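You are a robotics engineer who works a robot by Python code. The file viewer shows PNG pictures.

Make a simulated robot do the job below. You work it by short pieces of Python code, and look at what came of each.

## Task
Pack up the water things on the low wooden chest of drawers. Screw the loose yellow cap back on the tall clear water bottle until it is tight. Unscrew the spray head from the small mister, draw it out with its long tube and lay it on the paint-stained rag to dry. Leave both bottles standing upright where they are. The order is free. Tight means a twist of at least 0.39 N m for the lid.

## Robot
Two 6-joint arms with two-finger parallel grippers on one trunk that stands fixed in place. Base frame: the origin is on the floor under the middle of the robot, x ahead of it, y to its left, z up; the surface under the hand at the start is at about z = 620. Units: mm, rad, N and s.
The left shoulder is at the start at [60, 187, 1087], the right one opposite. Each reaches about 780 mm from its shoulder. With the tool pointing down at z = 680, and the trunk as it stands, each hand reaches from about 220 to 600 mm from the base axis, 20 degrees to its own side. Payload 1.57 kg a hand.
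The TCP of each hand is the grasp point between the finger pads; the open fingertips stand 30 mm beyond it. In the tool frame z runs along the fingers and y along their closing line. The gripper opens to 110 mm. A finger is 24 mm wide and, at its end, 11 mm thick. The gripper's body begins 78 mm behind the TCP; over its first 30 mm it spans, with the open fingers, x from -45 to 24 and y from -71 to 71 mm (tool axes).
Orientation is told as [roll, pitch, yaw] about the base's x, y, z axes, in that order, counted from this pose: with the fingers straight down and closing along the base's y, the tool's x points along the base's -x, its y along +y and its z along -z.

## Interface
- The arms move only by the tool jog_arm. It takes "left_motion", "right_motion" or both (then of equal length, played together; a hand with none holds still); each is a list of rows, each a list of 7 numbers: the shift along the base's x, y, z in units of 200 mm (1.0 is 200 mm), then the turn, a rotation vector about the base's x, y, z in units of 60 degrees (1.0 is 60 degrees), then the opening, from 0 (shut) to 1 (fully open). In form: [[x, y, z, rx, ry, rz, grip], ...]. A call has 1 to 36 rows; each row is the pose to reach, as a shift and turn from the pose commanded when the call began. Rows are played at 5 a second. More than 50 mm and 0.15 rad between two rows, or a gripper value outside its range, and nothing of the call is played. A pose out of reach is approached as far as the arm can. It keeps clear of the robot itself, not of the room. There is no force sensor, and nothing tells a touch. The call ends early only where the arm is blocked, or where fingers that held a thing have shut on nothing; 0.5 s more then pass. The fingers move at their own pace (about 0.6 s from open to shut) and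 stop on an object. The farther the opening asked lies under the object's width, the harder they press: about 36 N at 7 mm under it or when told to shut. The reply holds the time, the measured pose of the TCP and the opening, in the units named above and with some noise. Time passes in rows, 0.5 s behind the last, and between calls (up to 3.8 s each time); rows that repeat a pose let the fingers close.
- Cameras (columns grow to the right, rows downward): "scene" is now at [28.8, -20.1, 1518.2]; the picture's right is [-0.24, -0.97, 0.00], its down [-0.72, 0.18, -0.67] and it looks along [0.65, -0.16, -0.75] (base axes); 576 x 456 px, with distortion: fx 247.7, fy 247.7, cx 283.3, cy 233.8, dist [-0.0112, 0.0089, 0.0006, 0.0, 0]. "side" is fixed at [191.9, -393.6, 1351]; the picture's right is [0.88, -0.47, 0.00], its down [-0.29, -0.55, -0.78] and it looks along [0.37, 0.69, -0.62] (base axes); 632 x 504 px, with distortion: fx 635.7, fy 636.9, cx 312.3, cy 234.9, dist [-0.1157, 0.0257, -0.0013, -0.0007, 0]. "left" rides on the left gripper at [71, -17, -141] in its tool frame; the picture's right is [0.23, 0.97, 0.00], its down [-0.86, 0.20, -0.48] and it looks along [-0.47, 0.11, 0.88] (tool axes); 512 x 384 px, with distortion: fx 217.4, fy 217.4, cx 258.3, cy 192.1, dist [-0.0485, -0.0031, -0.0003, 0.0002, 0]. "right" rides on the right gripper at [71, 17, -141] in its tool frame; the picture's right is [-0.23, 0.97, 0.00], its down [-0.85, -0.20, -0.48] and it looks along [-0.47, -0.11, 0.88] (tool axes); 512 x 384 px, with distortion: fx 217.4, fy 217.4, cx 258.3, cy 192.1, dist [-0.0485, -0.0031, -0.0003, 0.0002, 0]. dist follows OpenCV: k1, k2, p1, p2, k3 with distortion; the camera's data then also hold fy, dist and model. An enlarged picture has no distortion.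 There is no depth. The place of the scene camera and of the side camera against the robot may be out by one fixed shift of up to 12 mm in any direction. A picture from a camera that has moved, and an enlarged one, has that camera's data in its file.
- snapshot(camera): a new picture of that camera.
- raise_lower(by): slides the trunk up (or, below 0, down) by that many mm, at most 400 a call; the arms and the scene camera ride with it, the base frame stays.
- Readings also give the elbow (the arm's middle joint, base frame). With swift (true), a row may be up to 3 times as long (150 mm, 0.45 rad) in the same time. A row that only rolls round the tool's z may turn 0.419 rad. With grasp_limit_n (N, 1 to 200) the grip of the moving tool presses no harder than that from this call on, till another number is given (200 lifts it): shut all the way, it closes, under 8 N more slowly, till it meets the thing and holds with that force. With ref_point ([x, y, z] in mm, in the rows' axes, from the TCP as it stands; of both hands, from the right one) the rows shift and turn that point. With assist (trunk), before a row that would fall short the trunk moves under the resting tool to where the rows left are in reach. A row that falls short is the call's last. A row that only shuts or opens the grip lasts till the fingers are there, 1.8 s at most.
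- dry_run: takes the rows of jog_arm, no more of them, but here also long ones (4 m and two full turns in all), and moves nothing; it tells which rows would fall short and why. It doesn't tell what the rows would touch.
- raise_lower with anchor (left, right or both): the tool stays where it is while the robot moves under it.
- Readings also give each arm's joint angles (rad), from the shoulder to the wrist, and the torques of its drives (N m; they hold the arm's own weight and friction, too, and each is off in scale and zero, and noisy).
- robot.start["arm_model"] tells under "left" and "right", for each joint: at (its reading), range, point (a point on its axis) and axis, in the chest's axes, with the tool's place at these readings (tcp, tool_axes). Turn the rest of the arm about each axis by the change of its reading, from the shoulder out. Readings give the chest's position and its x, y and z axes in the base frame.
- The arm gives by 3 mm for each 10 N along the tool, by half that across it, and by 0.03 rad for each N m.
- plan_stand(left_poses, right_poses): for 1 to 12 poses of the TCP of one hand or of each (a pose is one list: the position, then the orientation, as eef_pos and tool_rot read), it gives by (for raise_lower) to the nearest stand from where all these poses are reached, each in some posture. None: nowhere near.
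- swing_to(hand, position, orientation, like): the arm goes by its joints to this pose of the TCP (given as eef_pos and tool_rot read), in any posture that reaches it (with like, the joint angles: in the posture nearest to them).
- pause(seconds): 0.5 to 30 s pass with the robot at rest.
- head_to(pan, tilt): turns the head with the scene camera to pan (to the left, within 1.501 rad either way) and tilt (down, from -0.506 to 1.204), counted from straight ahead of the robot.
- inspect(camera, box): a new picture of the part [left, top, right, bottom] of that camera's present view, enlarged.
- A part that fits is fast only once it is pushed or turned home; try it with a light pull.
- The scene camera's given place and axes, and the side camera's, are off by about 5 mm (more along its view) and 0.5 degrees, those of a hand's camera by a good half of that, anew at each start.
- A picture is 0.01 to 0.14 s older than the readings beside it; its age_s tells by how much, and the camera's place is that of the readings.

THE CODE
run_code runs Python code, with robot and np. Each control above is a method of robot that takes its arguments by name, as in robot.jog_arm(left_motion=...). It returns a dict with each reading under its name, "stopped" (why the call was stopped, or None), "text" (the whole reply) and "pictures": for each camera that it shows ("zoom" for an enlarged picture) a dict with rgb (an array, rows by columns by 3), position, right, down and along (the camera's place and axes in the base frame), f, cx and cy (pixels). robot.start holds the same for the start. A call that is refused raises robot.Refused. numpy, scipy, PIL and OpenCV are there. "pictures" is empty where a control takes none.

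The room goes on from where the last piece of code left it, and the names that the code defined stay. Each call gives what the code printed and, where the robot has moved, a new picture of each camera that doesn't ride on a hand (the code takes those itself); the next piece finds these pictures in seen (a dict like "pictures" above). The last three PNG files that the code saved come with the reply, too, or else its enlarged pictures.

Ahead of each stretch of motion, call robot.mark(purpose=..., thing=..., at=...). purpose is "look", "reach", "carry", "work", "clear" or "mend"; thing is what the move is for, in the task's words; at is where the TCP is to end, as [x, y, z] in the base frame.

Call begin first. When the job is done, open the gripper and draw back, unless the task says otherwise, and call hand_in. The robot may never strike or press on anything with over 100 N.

Request:
begin()

```text
The code runs in /workdir/runs/start0.
t: 0.0
left_eef_pos: [463.0, 320.8, 1034.4]
left_tool_rot: [0.001, 0.0, 0.0]
left_width: 110.2
left_joint angles: [0.321, 0.525, 0.0, 1.332, -0.002, 1.285, -0.319]
left_joint torques: [-0.95, -10.98, 0.51, -4.8, 0.0, 0.14, 0.0]
left_elbow: [224.9, 240.6, 1316.5]
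right_eef_pos: [462.2, -107.6, 1052.8]
right_tool_rot: [0.0, 0.002, 0.0]
right_width: 109.8
right_joint angles: [-0.199, 0.459, 0.0, 1.367, 0.0, 1.316, 0.199]
right_joint torques: [-0.16, -8.2, -0.11, -3.46, 0.01, -0.01, 0.06]
right_elbow: [213.5, -156.5, 1325.4]
trunk travel left (down, up): [-615.0, 375.0]
chest position: [2.1, -0.0, 1086.1]
chest axes: [[1.0, 0.0, -0.0015], [0.0, 1.0, -0.0006], [0.0015, 0.0006, 1.0]]
head pan, tilt: [-0.237, 0.841]
at 0 s; pictures: scene, side
```

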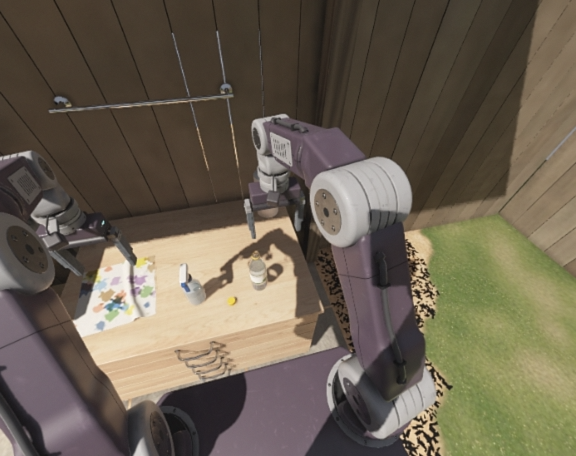

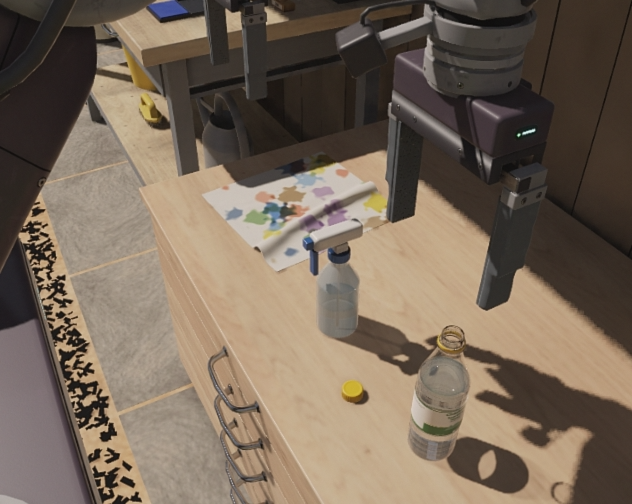

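```python
import json
print(robot.start.keys())
print(json.dumps(robot.start["arm_model"], default=lambda o: o.tolist() if hasattr(o,'tolist') else str(o)))
for k,v in robot.start["pictures"].items():
    print(k,{a:b for a,b in v.items() if a!='rgb'})
from PIL import Image
def save(p,name):
    Image.fromarray(np.asarray(p['rgb']).astype(np.uint8)).save(name)
z1=robot.inspect(camera="side",box=[280,200,400,350])
print(z1['text'])
z1=z1['pictures']['zoom']; print({a:b for a,b in z1.items() if a!='rgb'}, z1['rgb'].shape)
z2=robot.inspect(camera="side",box=[325,310,495,470])['pictures']['zoom']
z3=robot.inspect(camera="scene",box=[165,235,285,325])['pictures']['zoom']
save(z1,'a.png');save(z2,'b.png');save(z3,'c.png')
```

```text
dict_keys(['stopped', 'text', 't', 'left_eef_pos', 'left_tool_rot', 'left_width', 'left_joint angles', 'left_joint torques', 'left_elbow', 'right_eef_pos', 'right_tool_rot', 'right_width', 'right_joint angles', 'right_joint torques', 'right_elbow', 'trunk travel left (down, up)', 'chest position', 'chest axes', 'head pan, tilt', 'pictures', 'arm_model'])
{"left": {"at": [0.32114, 0.52517, 0.0, 1.33099, -0.00105, 1.28439, -0.32009], "range": [[-2.25147, 2.25147], [-0.31416, 2.70526], [0.0, 0.0], [0.03491, 2.56563], [-2.86234, 2.86234], [-0.95993, 2.00713], [-3.00197, 3.00197]], "point": [[58.5, 186.8, -99.5], [58.3, 186.7, 0.5], [99.0, 200.3, 74.8], [221.3, 240.9, 231.3], [303.4, 268.2, 240.8], [459.1, 320.0, 193.0], [459.3, 320.1, 123.0]], "axis": [[-0.0015, -0.0006, 1.0], [-0.3156, 0.9489, 0.0001], [0.0, 0.0, 0.0], [-0.3156, 0.9489, 0.0001], [-0.911, -0.303, 0.2798], [-0.3153, 0.949, 0.0011], [-0.0023, -0.0019, 1.0]], "slides": [false, false, false, false, false, false, false], "tcp": [459.7, 320.5, -50.0], "tool_axes": [[-1.0, -0.0007, -0.0023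], [-0.0007, 1.0, 0.0019], [0.0023, 0.0019, -1.0]]}, "right": {"at": [-0.19827, 0.4585, 0.0, 1.36712, -0.00017, 1.31545, 0.19844], "range": [[-2.25147, 2.25147], [-0.31416, 2.70526], [0.0, 0.0], [0.03491, 2.56563], [-2.86234, 2.86234], [-0.95993, 2.00713], [-3.00197, 3.00197]], "point": [[58.5, -187.9, -99.7], [58.3, -188.0, 0.3], [95.4, -180.6, 77.2], [211.3, -157.3, 242.0], [295.8, -140.3, 254.2], [458.0, -107.7, 211.3], [458.2, -107.7, 141.3]], "axis": [[0.0015, 0.0006, -1.0], [-0.1971, 0.9804, 0.0003], [0.0, 0.0, 0.0], [-0.1971, 0.9804, 0.0003], [0.9491, 0.1908, -0.2505], [-0.1971, 0.9804, 0.0001], [0.0021, 0.0006, -1.0]], "slides": [false, false, false, false, false, false, false], "tcp": [458.5, -107.6, -31.7], "tool_axes": [[-1.0, 0.0, -0.0021], [0.0, 1.0, 0.0006], [0.0021, 0.0006, -1.0]]}}
scene {'position': array([  28.8,  -20.1, 1518.2]), 'right': array([-2.360e-01, -9.718e-01,  9.000e-04]), 'down': array([-0.7249,  0.1754, -0.6661]), 'along': array([ 0.6471, -0.1579, -0.7458]), 'f': 247.7, 'cx': 283.3, 'cy': 233.8, 'fy': 247.7, 'dist': array([-0.0112,  0.0089,  0.0006,  0.    ,  0.    ]), 'model': 'radial', 'age_s': 0.081}
right {'position': array([ 391.5,  -89.9, 1192.7]), 'right': array([ 2.265e-01,  9.740e-01, -3.000e-04]), 'down': array([ 0.8554, -0.1987,  0.4783]), 'along': array([ 0.4657, -0.1086, -0.8782]), 'f': 217.4, 'cx': 258.3, 'cy': 192.1, 'fy': 217.4, 'dist': array([-0.0485, -0.0031, -0.0003,  0.0002,  0.    ]), 'model': 'radial', 'age_s': 0.081}
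left {'position': array([ 391.9,  305.8, 1175.8]), 'right': array([-0.2286,  0.9735,  0.0015]), 'down': array([0.8554, 0.2001, 0.4778]), 'along': array([ 0.4648,  0.1105, -0.8785]), 'f': 217.4, 'cx': 258.3, 'cy': 192.1, 'fy': 217.4, 'dist': array([-0.0485, -0.0031, -0.0003,  0.0002,  0.    ]), 'model': 'radial', 'age_s': 0.108}
side {'position': array([ 191.9, -393.6, 1351. ]), 'right': array([ 0.8821, -0.4711,  0.    ]), 'down': array([-0.2933, -0.5492, -0.7825]), 'along': array([ 0.3686,  0.6903, -0.6226]), 'f': 635.7, 'cx': 312.3, 'cy': 234.9, 'fy': 636.9, 'dist': array([-0.1157,  0.0257, -0.0013, -0.0007,  0.    ]), 'model': 'radial', 'age_s': 0.093}
3.35 times; it has an f, cx and cy of its own
{'position': array([ 191.9, -393.6, 1351. ]), 'right': array([ 0.8821, -0.4711,  0.    ]), 'down': array([-0.2933, -0.5492, -0.7825]), 'along': array([ 0.3686,  0.6903, -0.6226]), 'f': 2127.8, 'cx': 222.3, 'cy': 116.9, 'age_s': 0.093} (504, 632, 3)
at 0 s; pictures: a.png, b.png, c.png
```

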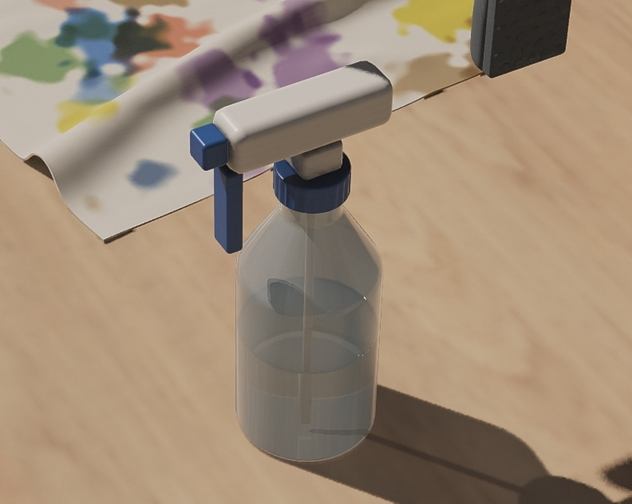

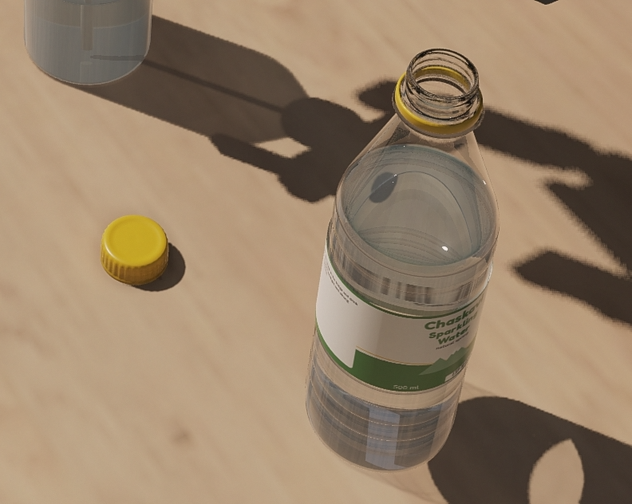

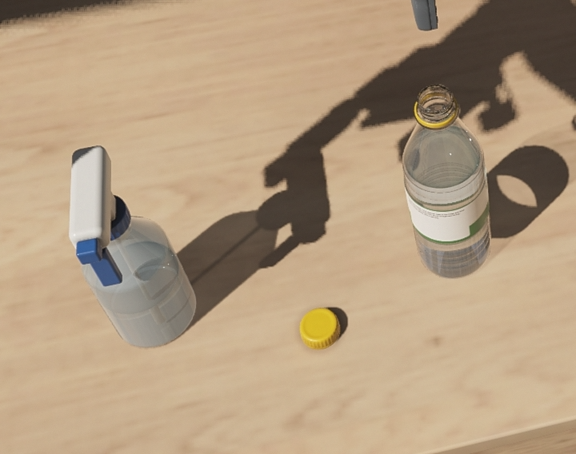

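```python
S=robot.start
L0=robot.snapshot(camera="left")['pictures']['left']; R0=robot.snapshot(camera="right")['pictures']['right']
save(L0,'a.png');save(R0,'b.png')
```

```text
at 0 s; pictures: a.png, b.png
```

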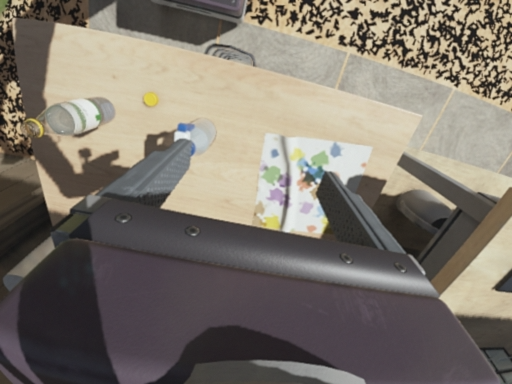

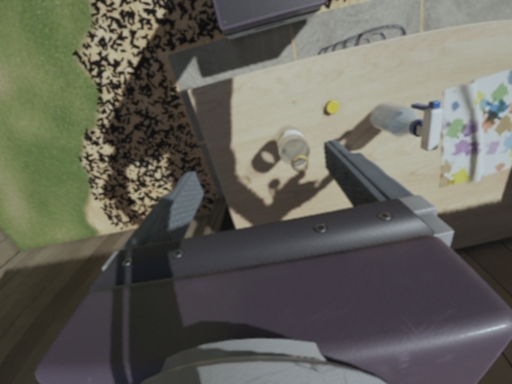

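```python
def zoom(cam,box,name=None):
    p=robot.inspect(camera=cam,box=[int(b) for b in box])['pictures']['zoom']
    if name: save(p,name)
    return p
zr1=zoom("right",[265,90,365,175],'a.png')
zr2=zoom("right",[360,85,460,160],'b.png')
zl1=zoom("left",[15,70,165,170],'c.png')
for z in (zr1,zr2,zl1): print({a:b for a,b in z.items() if a!='rgb'})
```

```text
{'position': array([ 391.5,  -89.9, 1192.7]), 'right': array([ 2.265e-01,  9.740e-01, -3.000e-04]), 'down': array([ 0.8554, -0.1987,  0.4783]), 'along': array([ 0.4657, -0.1086, -0.8782]), 'f': 955.5, 'cx': 0.9, 'cy': 459.2, 'age_s': 0.081}
{'position': array([ 391.5,  -89.9, 1192.7]), 'right': array([ 2.265e-01,  9.740e-01, -3.000e-04]), 'down': array([ 0.8554, -0.1987,  0.4783]), 'along': array([ 0.4657, -0.1086, -0.8782]), 'f': 986.9, 'cx': -467.4, 'cy': 525.6, 'age_s': 0.081}
{'position': array([ 391.9,  305.8, 1175.8]), 'right': array([-0.2286,  0.9735,  0.0015]), 'down': array([0.8554, 0.2001, 0.4778]), 'along': array([ 0.4648,  0.1105, -0.8785]), 'f': 623.7, 'cx': 782.2, 'cy': 419.9, 'age_s': 0.108}
at 0 s; pictures: a.png, b.png, c.png
```

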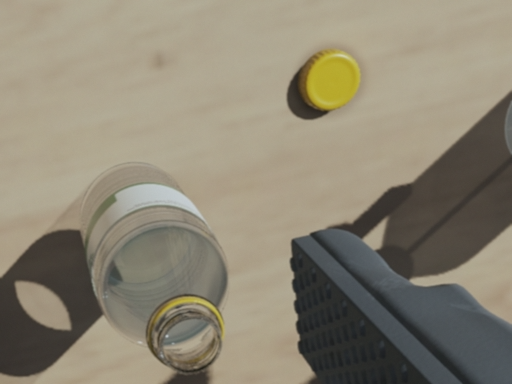

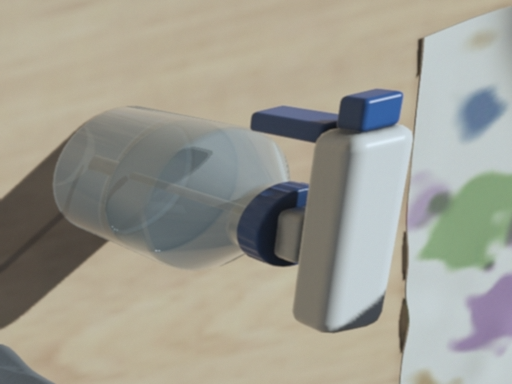

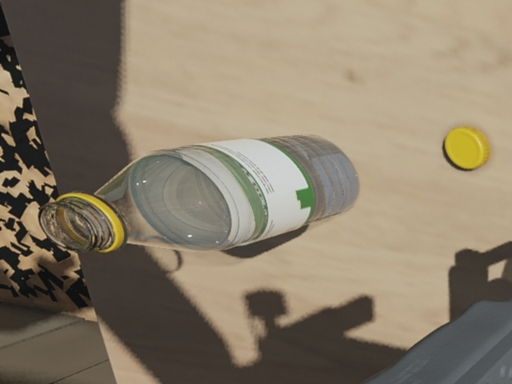

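```python
import cv2
np.set_printoptions(precision=2,suppress=True,linewidth=160)
def ray(p,u,v):
    fx=p['f']; fy=p.get('fy',fx)
    if 'dist' in p:
        K=np.array([[fx,0,p['cx']],[0,fy,p['cy']],[0,0,1.]])
        x,y=cv2.undistortPoints(np.array([[[u,v]]],float),K,np.array(p['dist'],float))[0,0]
    else: x=(u-p['cx'])/fx;y=(v-p['cy'])/fy
    d=np.array(p['right'])*x+np.array(p['down'])*y+np.array(p['along'])
    return np.array(p['position'],float),d/np.linalg.norm(d)
def proj(p,X):
    X=np.atleast_2d(X)-np.array(p['position'])
    c=np.stack([X@p['right'],X@p['down'],X@p['along']],1)
    fx=p['f']; fy=p.get('fy',fx)
    K=np.array([[fx,0,p['cx']],[0,fy,p['cy']],[0,0,1.]])
    uv,_=cv2.projectPoints(c,np.zeros(3),np.zeros(3),K,np.array(p.get('dist',np.zeros(5)),float))
    return uv[:,0]
def tri(obs):
    A=np.zeros((3,3));b=np.zeros(3);rs=[ray(*o) for o in obs]
    for o,d in rs:
        M=np.eye(3)-np.outer(d,d);A+=M;b+=M@o
    X=np.linalg.solve(A,b)
    return X,[np.round(np.linalg.norm(np.cross(X-o,d)),1) for o,d in rs]
def onz(p,u,v,z):
    o,d=ray(p,u,v);return o+d*(z-o[2])/d[2]
cap=[(z2,134,239),(z3,319.5,324),(zr1,333,80),(zl1,464,148)]
print('cap',tri(cap),tri(cap[2:]),tri(cap[:2]))
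m=[(z2,443,73),(z3,436,99),(zr1,189,343),(zl1,60,226)]
print('mouth',tri(m),tri(m[2:]),tri(m[:2]))
kn=[(z2,181,436),(z3,436,340),(zr1,158,59),(zl1,351,75)]
print('knot',tri(kn),tri(kn[2:]),tri(kn[:2]))
zl2=zoom("left",[160,105,230,165],'a.png')
zs=zoom("side",[295,210,375,280],'b.png')
zc=zoom("scene",[168,255,218,310],'c.png')
```

```text
cap (array([499.4 ,  69.3 , 640.46]), [np.float64(2.3), np.float64(5.4), np.float64(2.0), np.float64(5.6)]) (array([496.79,  70.86, 636.33]), [np.float64(1.4), np.float64(1.4)]) (array([501.98,  67.15, 642.88]), [np.float64(1.7), np.float64(1.7)])
mouth (array([547.2 , -50.04, 839.56]), [np.float64(1.9), np.float64(4.3), np.float64(2.4), np.float64(3.7)]) (array([544.97, -49.23, 837.5 ]), [np.float64(0.6), np.float64(0.6)]) (array([550.01, -50.78, 840.61]), [np.float64(1.3), np.float64(1.3)])
knot (array([469.  , -19.65, 629.3 ]), [np.float64(2.8), np.float64(5.7), np.float64(1.9), np.float64(6.2)]) (array([465.93, -18.91, 624.36]), [np.float64(1.8), np.float64(1.8)]) (array([472.96, -20.91, 629.69]), [np.float64(1.9), np.float64(1.9)])
at 0 s; pictures: a.png, b.png, c.png
```

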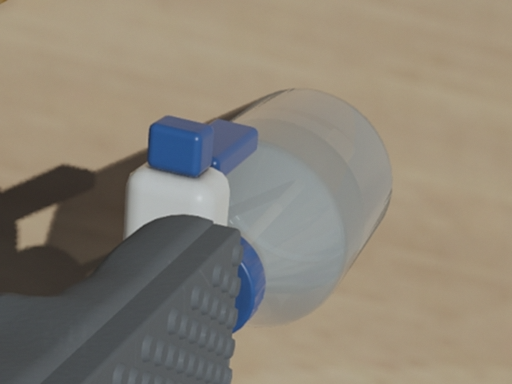

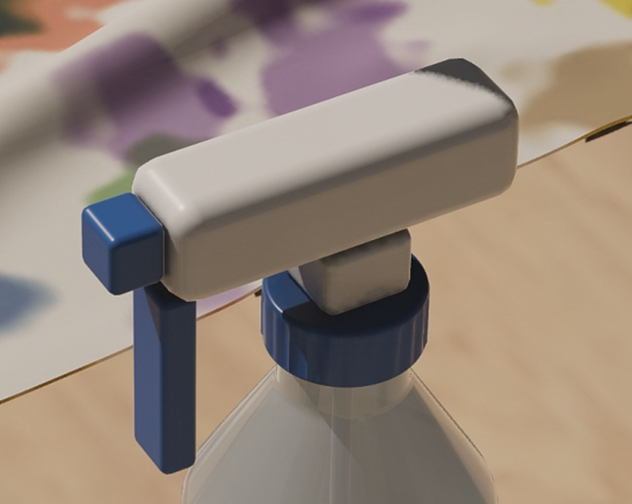

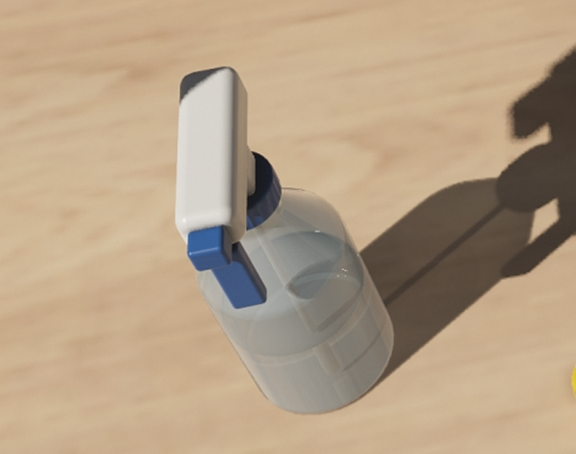

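```python
gs=zoom("side",[195,135,395,290],'a.png')
gc=zoom("scene",[65,245,185,340],'b.png')
gl=zoom("left",[245,125,385,240],'c.png')
gr=zoom("right",[400,65,512,190],'d.png')
im=Image.new('RGB',(1024,384));im.paste(Image.open('c.png'),(0,0));im.paste(Image.open('d.png'),(512,0));im.save('c.png')
import os;os.remove('d.png')
```

```text
at 0 s; pictures: a.png, b.png, c.png
```

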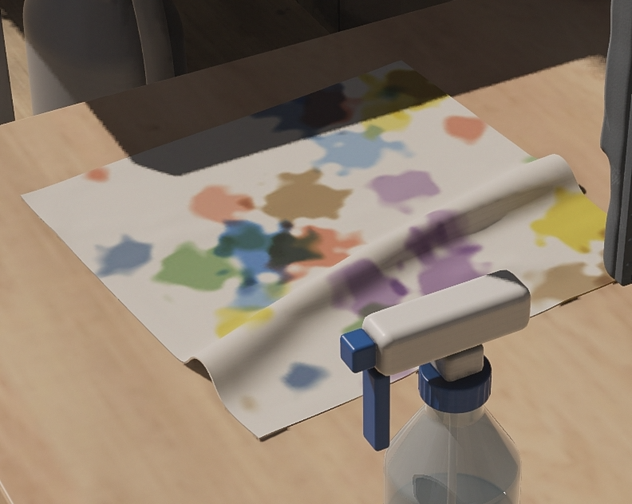

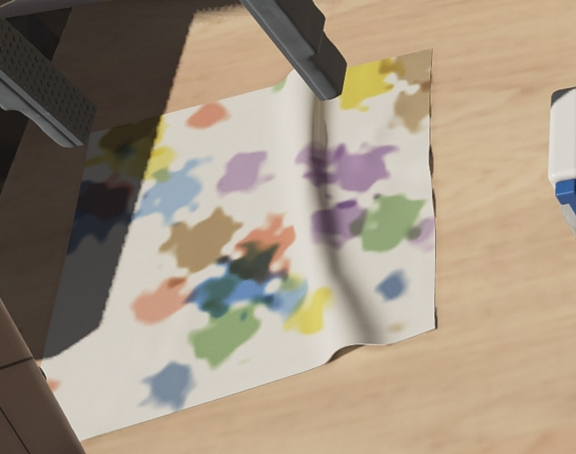

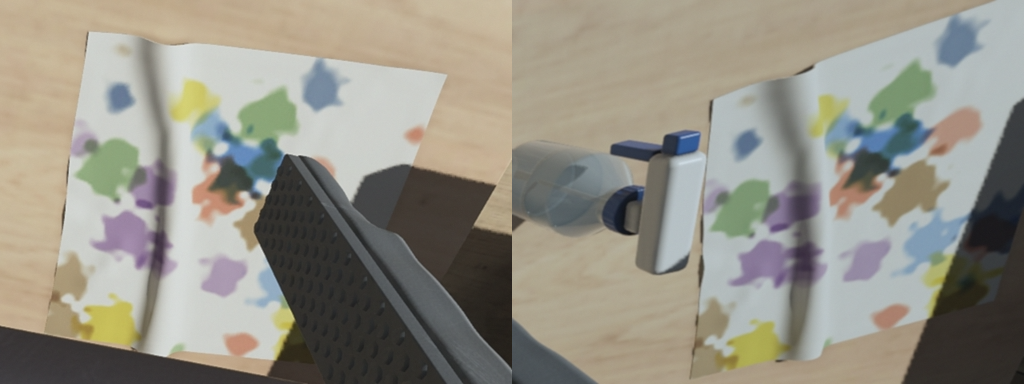

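```python
from scipy.optimize import least_squares
from scipy.spatial.transform import Rotation as Rot
for z in (z1,z2,zs,gs): z['cam']='side'
for z in (z3,zc,gc): z['cam']='scene'
for z in (zl1,zl2,gl,L0): z['cam']='left'
for z in (zr1,zr2,gr,R0): z['cam']='right'
pts={
'cap':cap,'mouth':m,'knot':kn,
'ragA':[(gs,260,438),(gc,435,329),(gl,88,32),(gr,713-512,99)],
'ragB':[(gs,21,196),(gl,447,75)],
'ragC':[(gc,433,48),(gr,690-512,379)],
'ragD':[(gs,403,61),(gr,996-512,300)],
'blue1':[(gs,303,376),(gc,391,286),(gl,120,97),(gr,747-512,143)],
'blue2':[(gs,124,256),(gc,169,385),(gl,322,87),(gr,959-512,42)],
'orange':[(gs,464,128),(gc,207,115),(gl,241,344),(gr,890-512,317)],
'lilac':[(gs,404,187),(gc,242,171),(gl,224,275),(gr,866-512,259)],
'nozzle':[(zs,96,249),(zc,208,260),(zl2,180,125),(zr2,372,94)],
'trigtip':[(zs,150,469),(zc,250,306),(zl2,238,123),(zr2,267,111)],
}
flat=['knot','ragA','ragB','ragC','ragD','blue1','blue2','orange','lilac']
cams=['side','scene','left','right']
def adj(p,c):
    R=np.stack([p['right'],p['down'],p['along']],1)
    q=dict(p);q['position']=np.array(p['position'])+R@c[:3]
    R2=R@Rot.from_rotvec(c[3:]).as_matrix()
    q['right'],q['down'],q['along']=R2.T
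    return q
names=list(pts)
def res(x):
    C={c:x[6*i:6*i+6] for i,c in enumerate(cams)};zt=x[24];P=x[25:].reshape(-1,3);r=[]
    for c in cams:
        s=(8,0.009) if c in('side','scene') else (2.0,0.004)
        r+=list(C[c][:3]/s[0])+list(C[c][3:]/s[1])
    for n,X in zip(names,P):
        for p,u,v in pts[n]:
            q=adj(p,C[p['cam']]);dist=np.linalg.norm(X-q['position'])
            r+=list((proj(q,X)[0]-[u,v])/p['f']*dist/0.8)
        if n in flat: r.append((X[2]-zt-(0 if n=='knot' else 1.5))/1.)
    r.append((zt-620)/3)
    return np.array(r)
x0=np.r_[np.zeros(24),620,np.concatenate([tri(pts[n])[0] for n in names])]
sol=least_squares(res,x0,x_scale=np.r_[np.tile([1,1,1,.001,.001,.001],4),np.ones(len(x0)-24)])
CAL={c:sol.x[6*i:6*i+6] for i,c in enumerate(cams)}
print(sol.cost,sol.x[24])
for c in cams: print(c,CAL[c][:3],np.degrees(CAL[c][3:]))
for n,X in zip(names,sol.x[25:].reshape(-1,3)): print(n,X)
def A(p): return adj(p,CAL[p['cam']])
```

```text
21.8364316311319 622.474012269054
side [-1.89  6.09 -4.47] [ 0.36 -0.16  0.26]
scene [ 1.04  4.07 -2.35] [-0.3  -0.08  0.09]
left [0.23 0.1  2.24] [-0.09  0.07 -0.11]
right [-0.25  0.11 -1.09] [0.07 0.02 0.04]
cap [497.88  71.79 634.93]
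mouth [546.81 -48.84 834.59]
knot [467.31 -17.89 622.82]
ragA [516.6  354.45 624.16]
ragB [484.46 639.07 623.98]
ragC [804.99 382.64 624.17]
ragD [779.62 671.57 623.93]
blue1 [561.87 391.86 623.71]
blue2 [517.13 546.76 624.02]
orange [774.83 572.67 623.73]
lilac [703.42 529.65 624.02]
nozzle [492.87 200.46 803.03]
trigtip [504.46 201.12 744.26]
at 0 s; pictures: none, as the robot has not moved
```

```python
def linedist(p,u,v,c):
    o,d=ray(A(p),u,v); n=np.array([-d[1],d[0]]);n/=np.linalg.norm(n)
    s=(np.array(c[:2])-o[:2])@d[:2]/(d[:2]@d[:2])
    return abs((np.array(c[:2])-o[:2])@n), o[2]+s*d[2]
def fitcyl(obs,x0):
    s=least_squares(lambda x:[linedist(*o,x)[0]-x[2] for o in obs],x0)
    return s.x,s.fun,[round(linedist(*o,s.x)[1]) for o in obs]
print('mister body',fitcyl([(z1,236,290),(z1,236,400),(z1,382.5,280),(z1,376,410),(zr2,170,113),(zr2,240,129),(zr2,95,235),(zr2,150,258),(zc,230,335),(zc,262,385),(zc,385,310),(zc,352,238),(zl2,375,232),(zl2,340,285),(zl2,250,104)],[545,205,32]))
print('collar',fitcyl([(zs,261,300),(zs,261,325),(zs,429.5,295),(zs,427,325),(zr2,290,182),(zr2,265,261),(zc,277,170)],[545,205,17]))
print('bottle body',fitcyl([(z2,326,250),(z2,312,350),(z2,491,280),(z2,463,390),(z3,405,190),(z3,413,235),(z3,486,185),(z3,490,235),(zr1,85,245),(zr1,200,212),(zl1,230,140),(zl1,290,135),(zl1,260,241),(zl1,320,221)],[546,-49,33]))
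# head corners (top face)
print('head top rear R',tri([(A(zs),508,95),(A(zc),232,68),(A(zr2),338,329)]))
print('head top rear L',tri([(A(zs),458,60),(A(zc),183,76),(A(zr2),380,317)]))
print('head top front R',tri([(A(zs),182,207),(A(zc),226,213),(A(zr2),360,143),(A(zl2),192,190)]))
print('head top front L',tri([(A(zs),143,166),(A(zc),179,218),(A(zr2),409,134)]))
```

```text
mister body (array([548.34, 201.02,  32.44]), array([ 0.59,  0.68, -0.43, -0.09,  0.09, -0.9 ,  0.28, -0.12, -0.92, -1.22, -0.82,  0.15,  0.79,  0.89,  1.02]), [701, 631, 710, 628, 652, 709, 644, 698, 676, 627, 629, 696, 636, 706, 631])
collar (array([546.79, 198.93,  16.24]), array([ 0.56,  0.5 ,  0.16, -0.09, -1.08, -0.18,  0.12]), [771, 764, 773, 765, 758, 771, 769])
bottle body (array([548.72, -46.88,  31.93]), array([-0.51, -0.94,  1.09,  0.37, -0.03,  0.43, -0.14, -0.83, -0.94,  0.55,  1.27,  0.18,  0.22, -0.72]), [721, 655, 727, 654, 723, 655, 712, 635, 655, 700, 700, 640, 722, 656])
head top rear R (array([575.62, 189.7 , 817.08]), [np.float64(0.6), np.float64(1.5), np.float64(1.2)])
head top rear L (array([577.64, 209.9 , 812.28]), [np.float64(0.4), np.float64(0.6), np.float64(0.2)])
head top front R (array([511.34, 200.09, 802.71]), [np.float64(3.4), np.float64(6.1), np.float64(1.6), np.float64(4.6)])
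head top front L (array([507.7 , 208.97, 812.5 ]), [np.float64(0.7), np.float64(0.9), np.float64(0.5)])
at 0 s; pictures: none, as the robot has not moved
```

```python
def ring(c,z,r,n=48):
    t=np.linspace(0,2*np.pi,n+1);return np.c_[c[0]+r*np.cos(t),c[1]+r*np.sin(t),np.full(n+1,z)]
def box(c,R,lo,hi):
    L=[]
    for ax in range(3):
        o=[a for a in range(3) if a!=ax]
        for s in (0,1):
            for t in (0,1):
                a=np.zeros(3);a[o[0]]=(lo,hi)[s][o[0]];a[o[1]]=(lo,hi)[t][o[1]]
                b=a.copy();a[ax]=lo[ax];b[ax]=hi[ax]
                L.append(np.array([c+R@a,c+R@b]))
    return L
def over(p,lines,name=None,sc=1.5,cal=True):
    im=cv2.resize(np.asarray(p['rgb']).astype(np.uint8),None,fx=sc,fy=sc,interpolation=cv2.INTER_CUBIC)
    q=A(p) if cal else p
    for L in lines:
        uv=(proj(q,L)+0.5)*sc-0.5
        cv2.polylines(im,[np.round(uv*16).astype(np.int32)],False,(255,0,0),1,cv2.LINE_AA,4)
    if name: Image.fromarray(im).save(name)
    return im
def Rz(a): return Rot.from_rotvec([0,0,a]).as_matrix()
def Ry(a): return Rot.from_rotvec([0,a,0]).as_matrix()
def Rx(a): return Rot.from_rotvec([a,0,0]).as_matrix()
M=np.array([547.5,200.])
ml=[ring(M,623,32),ring(M,715,32.5),ring(M,760,16.5),ring(M,774,16.5)]+box(np.r_[M,0],Rz(0),[-43,-12,789],[32,12,816])+box(np.r_[M,0],Rz(0),[-55,-7,796],[-43,7,810])
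over(z1,ml,'a.png');over(zr2,ml,'b.png');over(zc,ml,'c.png');
```

```text
at 0 s; pictures: a.png, b.png, c.png
```

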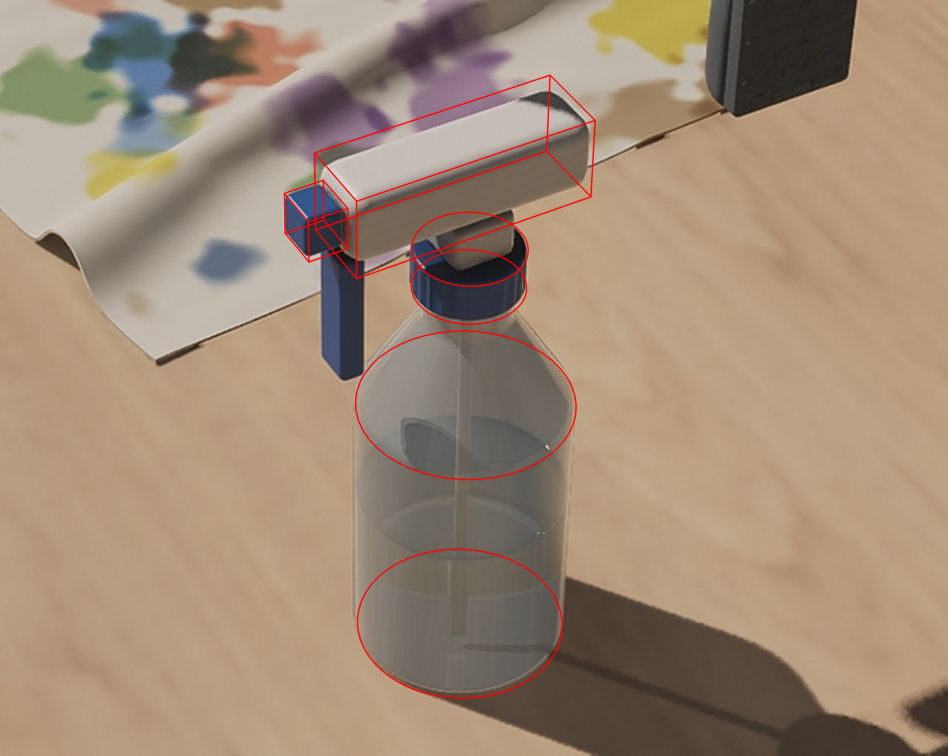

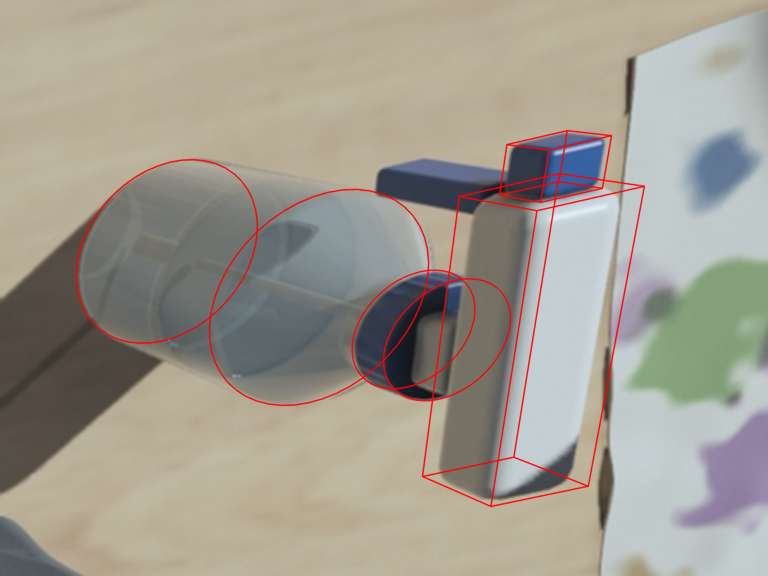

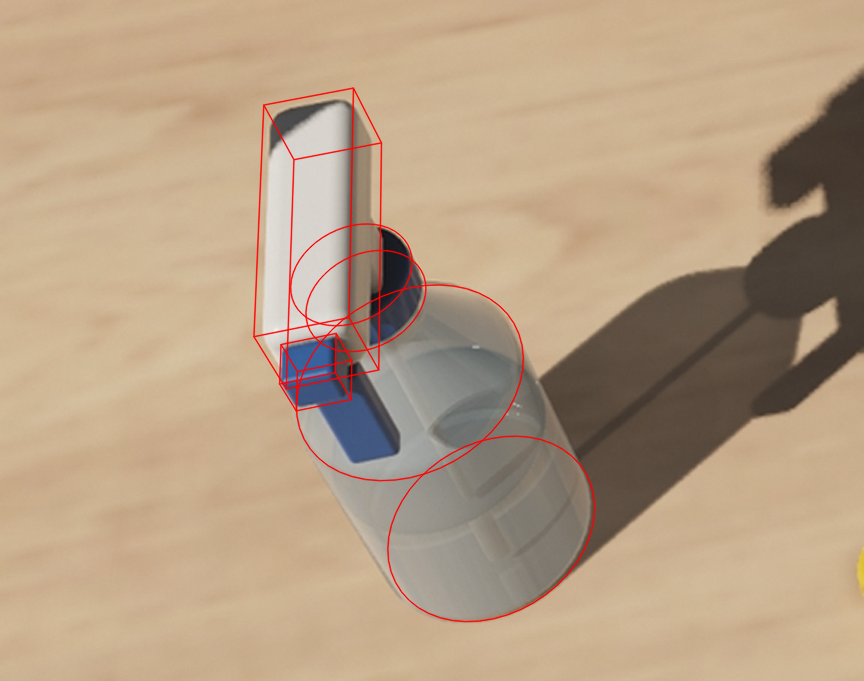

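```python
def zoom(cam,box,name=None):
    p=robot.inspect(camera=cam,box=[int(round(b)) for b in box])['pictures']['zoom'];p['cam']=cam
    if name: save(p,name)
    return p
SZ={'side':(632,504),'scene':(576,456),'left':(512,384),'right':(512,384)}
def snap(cam,name=None):
    p=robot.snapshot(camera=cam)['pictures'][cam];p['cam']=cam
    if name: save(p,name)
    return p
def zat(cam,X,k=6,name=None):
    p=snap(cam);u,v=proj(A(p),X)[0];W,H=SZ[cam];w,h=W/k/2,H/k/2
    u=np.clip(u,w,W-w);v=np.clip(v,h,H-h)
    return zoom(cam,[u-w,v-h,u+w,v+h],name)
B=np.array([547.,-48.6]);C=np.array([497.9,71.8])
bl=[ring(B,834.6,12.5),ring(B,819,16),ring(B,765,32),ring(B,700,32),ring(B,626,32)]
cl=[ring(C,635,15),ring(C,622.5,15)]
p1=zat('side',np.r_[B,805]);p2=zat('side',np.r_[C,630],k=10);p3=zat('left',np.r_[B,805])
over(p1,bl,'a.png');over(p2,cl,'b.png');over(p3,bl,'c.png')
sd=snap('side');sc=snap('scene')
print([onz(A(sd),*uv,622.5) for uv in [(139,188),(322,503),(386,122)]],[onz(A(sc),*uv,622.5) for uv in [(323,310),(100,364)]],onz(A(R0),188,91,622.5))
```

```text
[array([378.87, 727.14, 622.5 ]), array([380.42, -54.33, 622.5 ]), array([981.74, 719.83, 622.5 ])] [array([ 382.27, -261.02,  622.5 ]), array([379.36, 517.38, 622.5 ])] [ 383.58 -262.74  622.5 ]
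at 0 s; pictures: a.png, b.png, c.png
```

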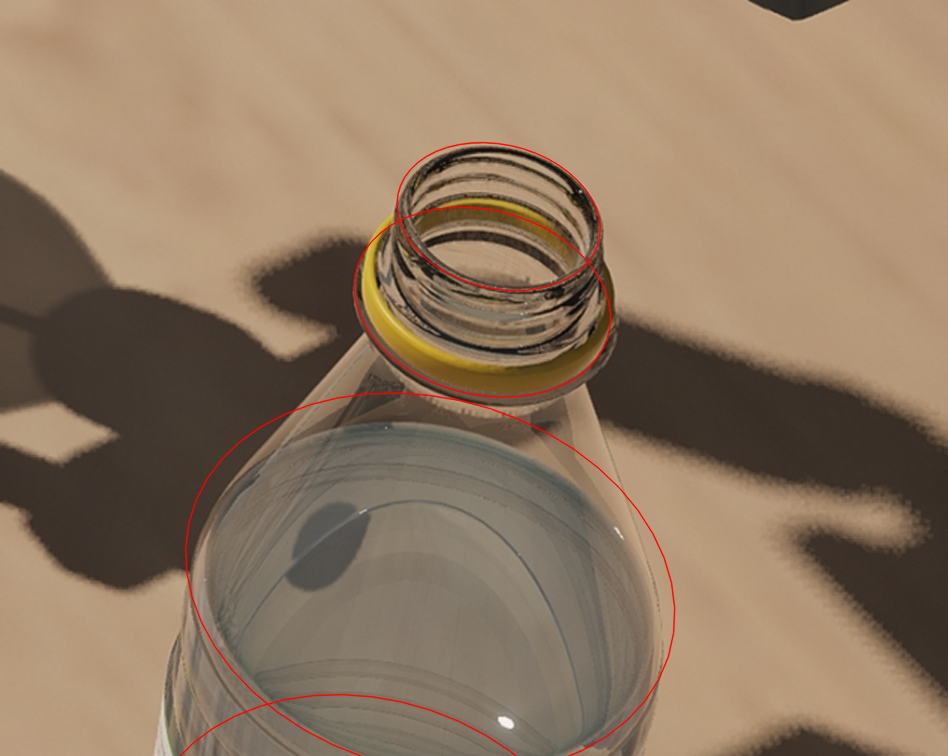

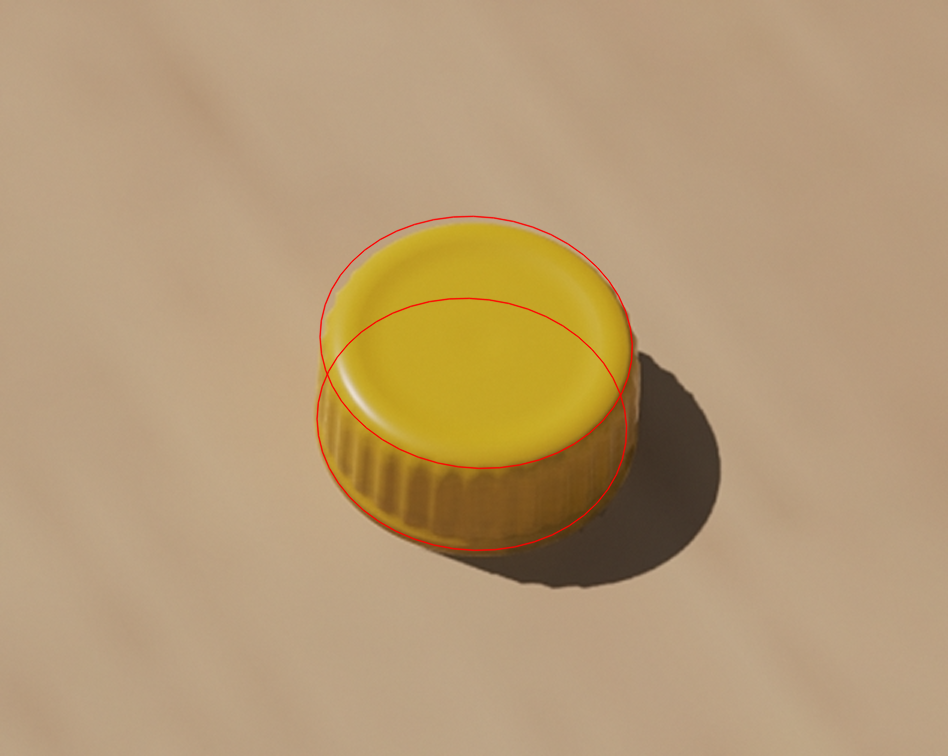

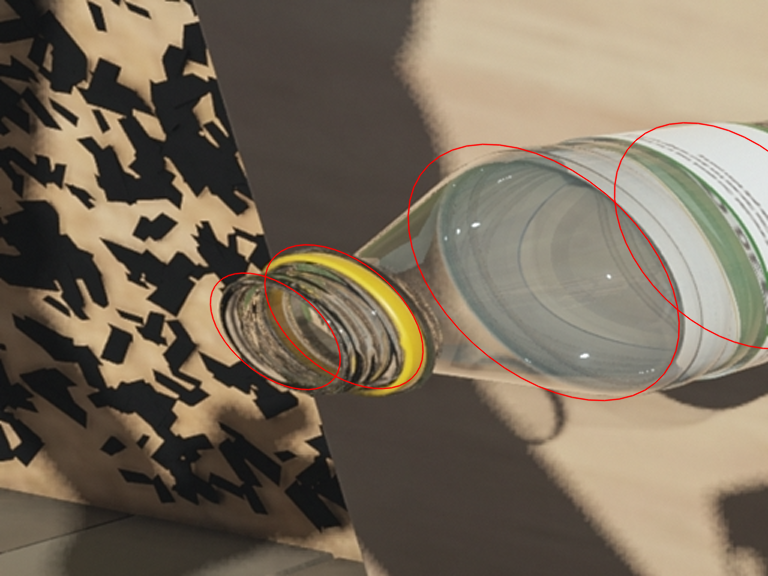

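```python
AM=S['arm_model'];RD=np.diag([-1.,1,-1])
CH=np.array(S['chest position']);CA=np.array(S['chest axes']).T
def fk(h,q,ch=None,full=False):
    m=AM[h];R=np.eye(3);t=np.zeros(3);ch=CH if ch is None else ch;P=[]
    for i in range(7):
        p=np.array(m['point'][i]);P.append(ch+CA@(R@p+t))
        a=np.array(m['axis'][i])
        if not a.any(): continue
        Ri=Rot.from_rotvec(a/np.linalg.norm(a)*(q[i]-m['at'][i])).as_matrix()
        t=t+R@(p-Ri@p);R=R@Ri
    X=ch+CA@(R@np.array(m['tcp'])+t);RR=Rot.from_matrix(CA@R@np.array(m['tool_axes']).T).as_matrix()
    return (X,RR,P) if full else (X,RR)
IDX=[0,1,3,4,5,6]
def ik(h,X,R,q0,ch=None):
    def f(x):
        q=np.zeros(7);q[IDX]=x;a,b=fk(h,q,ch)
        return np.r_[a-X,200*Rot.from_matrix(b@R.T).as_rotvec(),0.01*(x-np.array(q0)[IDX])]
    s=least_squares(f,np.array(q0,float)[IDX]);q=np.zeros(7);q[IDX]=s.x
    rg=np.array(AM[h]['range'])[IDX]
    return q,round(np.linalg.norm(s.fun[:6]),2),round(min((s.x-rg[:,0]).min(),(rg[:,1]-s.x).min()),2)
def rpy2R(r): return Rot.from_euler('xyz',r).as_matrix()@RD
def R2rpy(R): return Rot.from_matrix(R@RD.T).as_euler('xyz')
def down(yaw): return Rz(yaw)@RD
def sidep(az,tilt): return Rz(az)@Ry(-(np.pi/2-tilt))@RD
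rad=np.radians
for h in ('left','right'):
    X,R,P=fk(h,S[h+'_joint angles'],full=True);print(X,R2rpy(R),P[1])
B=np.array([547.5,-48.]);C=np.array([498.2,71.4]);M=np.array([547.3,200.])
for dz in (-70,-90,-110):
    ch=CH+[0,0,dz];print(dz)
    qR=np.array(S['right_joint angles']);qL=np.array(S['left_joint angles'])
    print(' cap',ik('right',np.r_[C,654.5],down(rad(190)),[-.5,1.2,0,.5,0,1.3,-2.8],ch))
    print(' over',ik('right',np.r_[B,890],down(rad(182)),[-.5,1.2,0,.5,0,1.3,-2.8],ch))
    azB=np.arctan2(B[1]-186.7,B[0]-60.4);uB=np.array([np.cos(azB),np.sin(azB),0])
    for back in (8,80):
        print(' Lhold',ik('left',np.r_[B,725]-back*uB+[0,0,(back-8)*.6],sidep(azB,rad(35)),[-.4,1,0,2,0,-.8,0],ch))
    azM=np.arctan2(M[1]+188,M[0]-60.4);uM=np.array([np.cos(azM),np.sin(azM),0])
    for back in (8,80):
        print(' Rhold',ik('right',np.r_[M,683]-back*uM+[0,0,(back-8)*.5],sidep(azM,rad(25)),[-.6,1,0,2,0,-.8,0],ch))
    print(' Ltop',ik('left',np.r_[M,791],down(0),qL,ch))
```

```text
[ 461.27  320.49 1035.04] [0. 0. 0.] [  60.4  186.7 1086.4]
[ 460.37 -107.31 1053.6 ] [-0.  0.  0.] [  60.4  -188.   1086.43]
-70
 cap (array([-0.53,  1.44,  0.  ,  0.78, -0.  ,  0.93, -2.78]), np.float64(0.0), np.float64(0.22))
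 over (array([-0.28,  0.96,  0.  ,  0.81, -0.  ,  1.37, -2.9 ]), np.float64(0.0), np.float64(0.11))
 Lhold (array([-0.45,  1.12,  0.  ,  1.91,  0.  , -0.85, -0.  ]), np.float64(0.0), np.float64(0.11))
 Lhold (array([-0.45,  0.93,  0.  ,  2.29,  0.  , -1.04, -0.  ]), np.float64(0.0), np.float64(-0.08))
 Rhold (array([-0.67,  1.46,  0.  ,  1.38,  0.  , -0.83, -0.  ]), np.float64(0.0), np.float64(0.13))
 Rhold (array([-0.67,  1.26,  0.  ,  1.85,  0.  , -1.11,  0.  ]), np.float64(0.0), np.float64(-0.15))
 Ltop (array([ 0.03,  1.  ,  0.  ,  1.15, -0.  ,  0.99, -0.03]), np.float64(0.0), np.float64(1.01))
-90
 cap (array([-0.53,  1.37,  0.  ,  0.83, -0.  ,  0.94, -2.78]), np.float64(0.0), np.float64(0.22))
 over (array([-0.28,  0.96,  0.  ,  0.74, -0.  ,  1.44, -2.9 ]), np.float64(0.0), np.float64(0.11))
 Lhold (array([-0.45,  1.05,  0.  ,  1.94,  0.  , -0.82, -0.  ]), np.float64(0.0), np.float64(0.14))
 Lhold (array([-0.45,  0.85,  0.  ,  2.33,  0.  , -0.99, -0.  ]), np.float64(0.0), np.float64(-0.03))
 Rhold (array([-0.67,  1.39,  0.  ,  1.45,  0.  , -0.83, -0.  ]), np.float64(0.0), np.float64(0.13))
 Rhold (array([-0.67,  1.19,  0.  ,  1.91,  0.  , -1.09,  0.  ]), np.float64(0.0), np.float64(-0.13))
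 Ltop (array([ 0.03,  0.96,  0.  ,  1.14, -0.  ,  1.04, -0.03]), np.float64(0.0), np.float64(0.97))
-110
 cap (array([-0.53,  1.31,  0.  ,  0.88, -0.  ,  0.95, -2.78]), np.float64(0.0), np.float64(0.22))
 over (array([-0.28,  0.97,  0.  ,  0.65, -0.  ,  1.52, -2.9 ]), np.float64(0.0), np.float64(0.11))
 Lhold (array([-0.45,  0.99,  0.  ,  1.98,  0.  , -0.78, -0.  ]), np.float64(0.0), np.float64(0.18))
 Lhold (array([-0.45,  0.77,  0.  ,  2.35,  0.  , -0.94, -0.  ]), np.float64(0.0), np.float64(0.02))
 Rhold (array([-0.67,  1.32,  0.  ,  1.51,  0.  , -0.82, -0.  ]), np.float64(0.0), np.float64(0.14))
 Rhold (array([-0.67,  1.12,  0.  ,  1.95,  0.  , -1.07,  0.  ]), np.float64(0.0), np.float64(-0.11))
 Ltop (array([ 0.03,  0.93,  0.  ,  1.12, -0.  ,  1.09, -0.03]), np.float64(0.0), np.float64(0.92))
at 0 s; pictures: none, as the robot has not moved
```

```python
def gboxes(h,w):
    s=1 if h=='right' else -1
    return [([-12,w/2,-20],[12,w/2+11,30]),([-12,-w/2-11,-20],[12,-w/2,30]),
            ([-12,w/2,-78],[12,w/2+16,-20]),([-12,-w/2-16,-78],[12,-w/2,-20]),
            ([-45,-71,-108],[24,71,-78]),([-45,-68,-130],[26,68,-108]),
            ([50,s*17-22,-175],[100,s*17+26,-130]),([-40,-40,-243],[40,40,-130])]
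X=np.array(S['right_eef_pos']);R=rpy2R(S['right_tool_rot'])
L=sum([box(X,R,lo,hi) for lo,hi in gboxes('right',110)],[])
p=zoom('side',[280,0,632,320]);over(p,L,'a.png')
p=zoom('scene',[220,120,340,250]);over(p,L,'b.png');
```

```text
at 0 s; pictures: a.png, b.png
```

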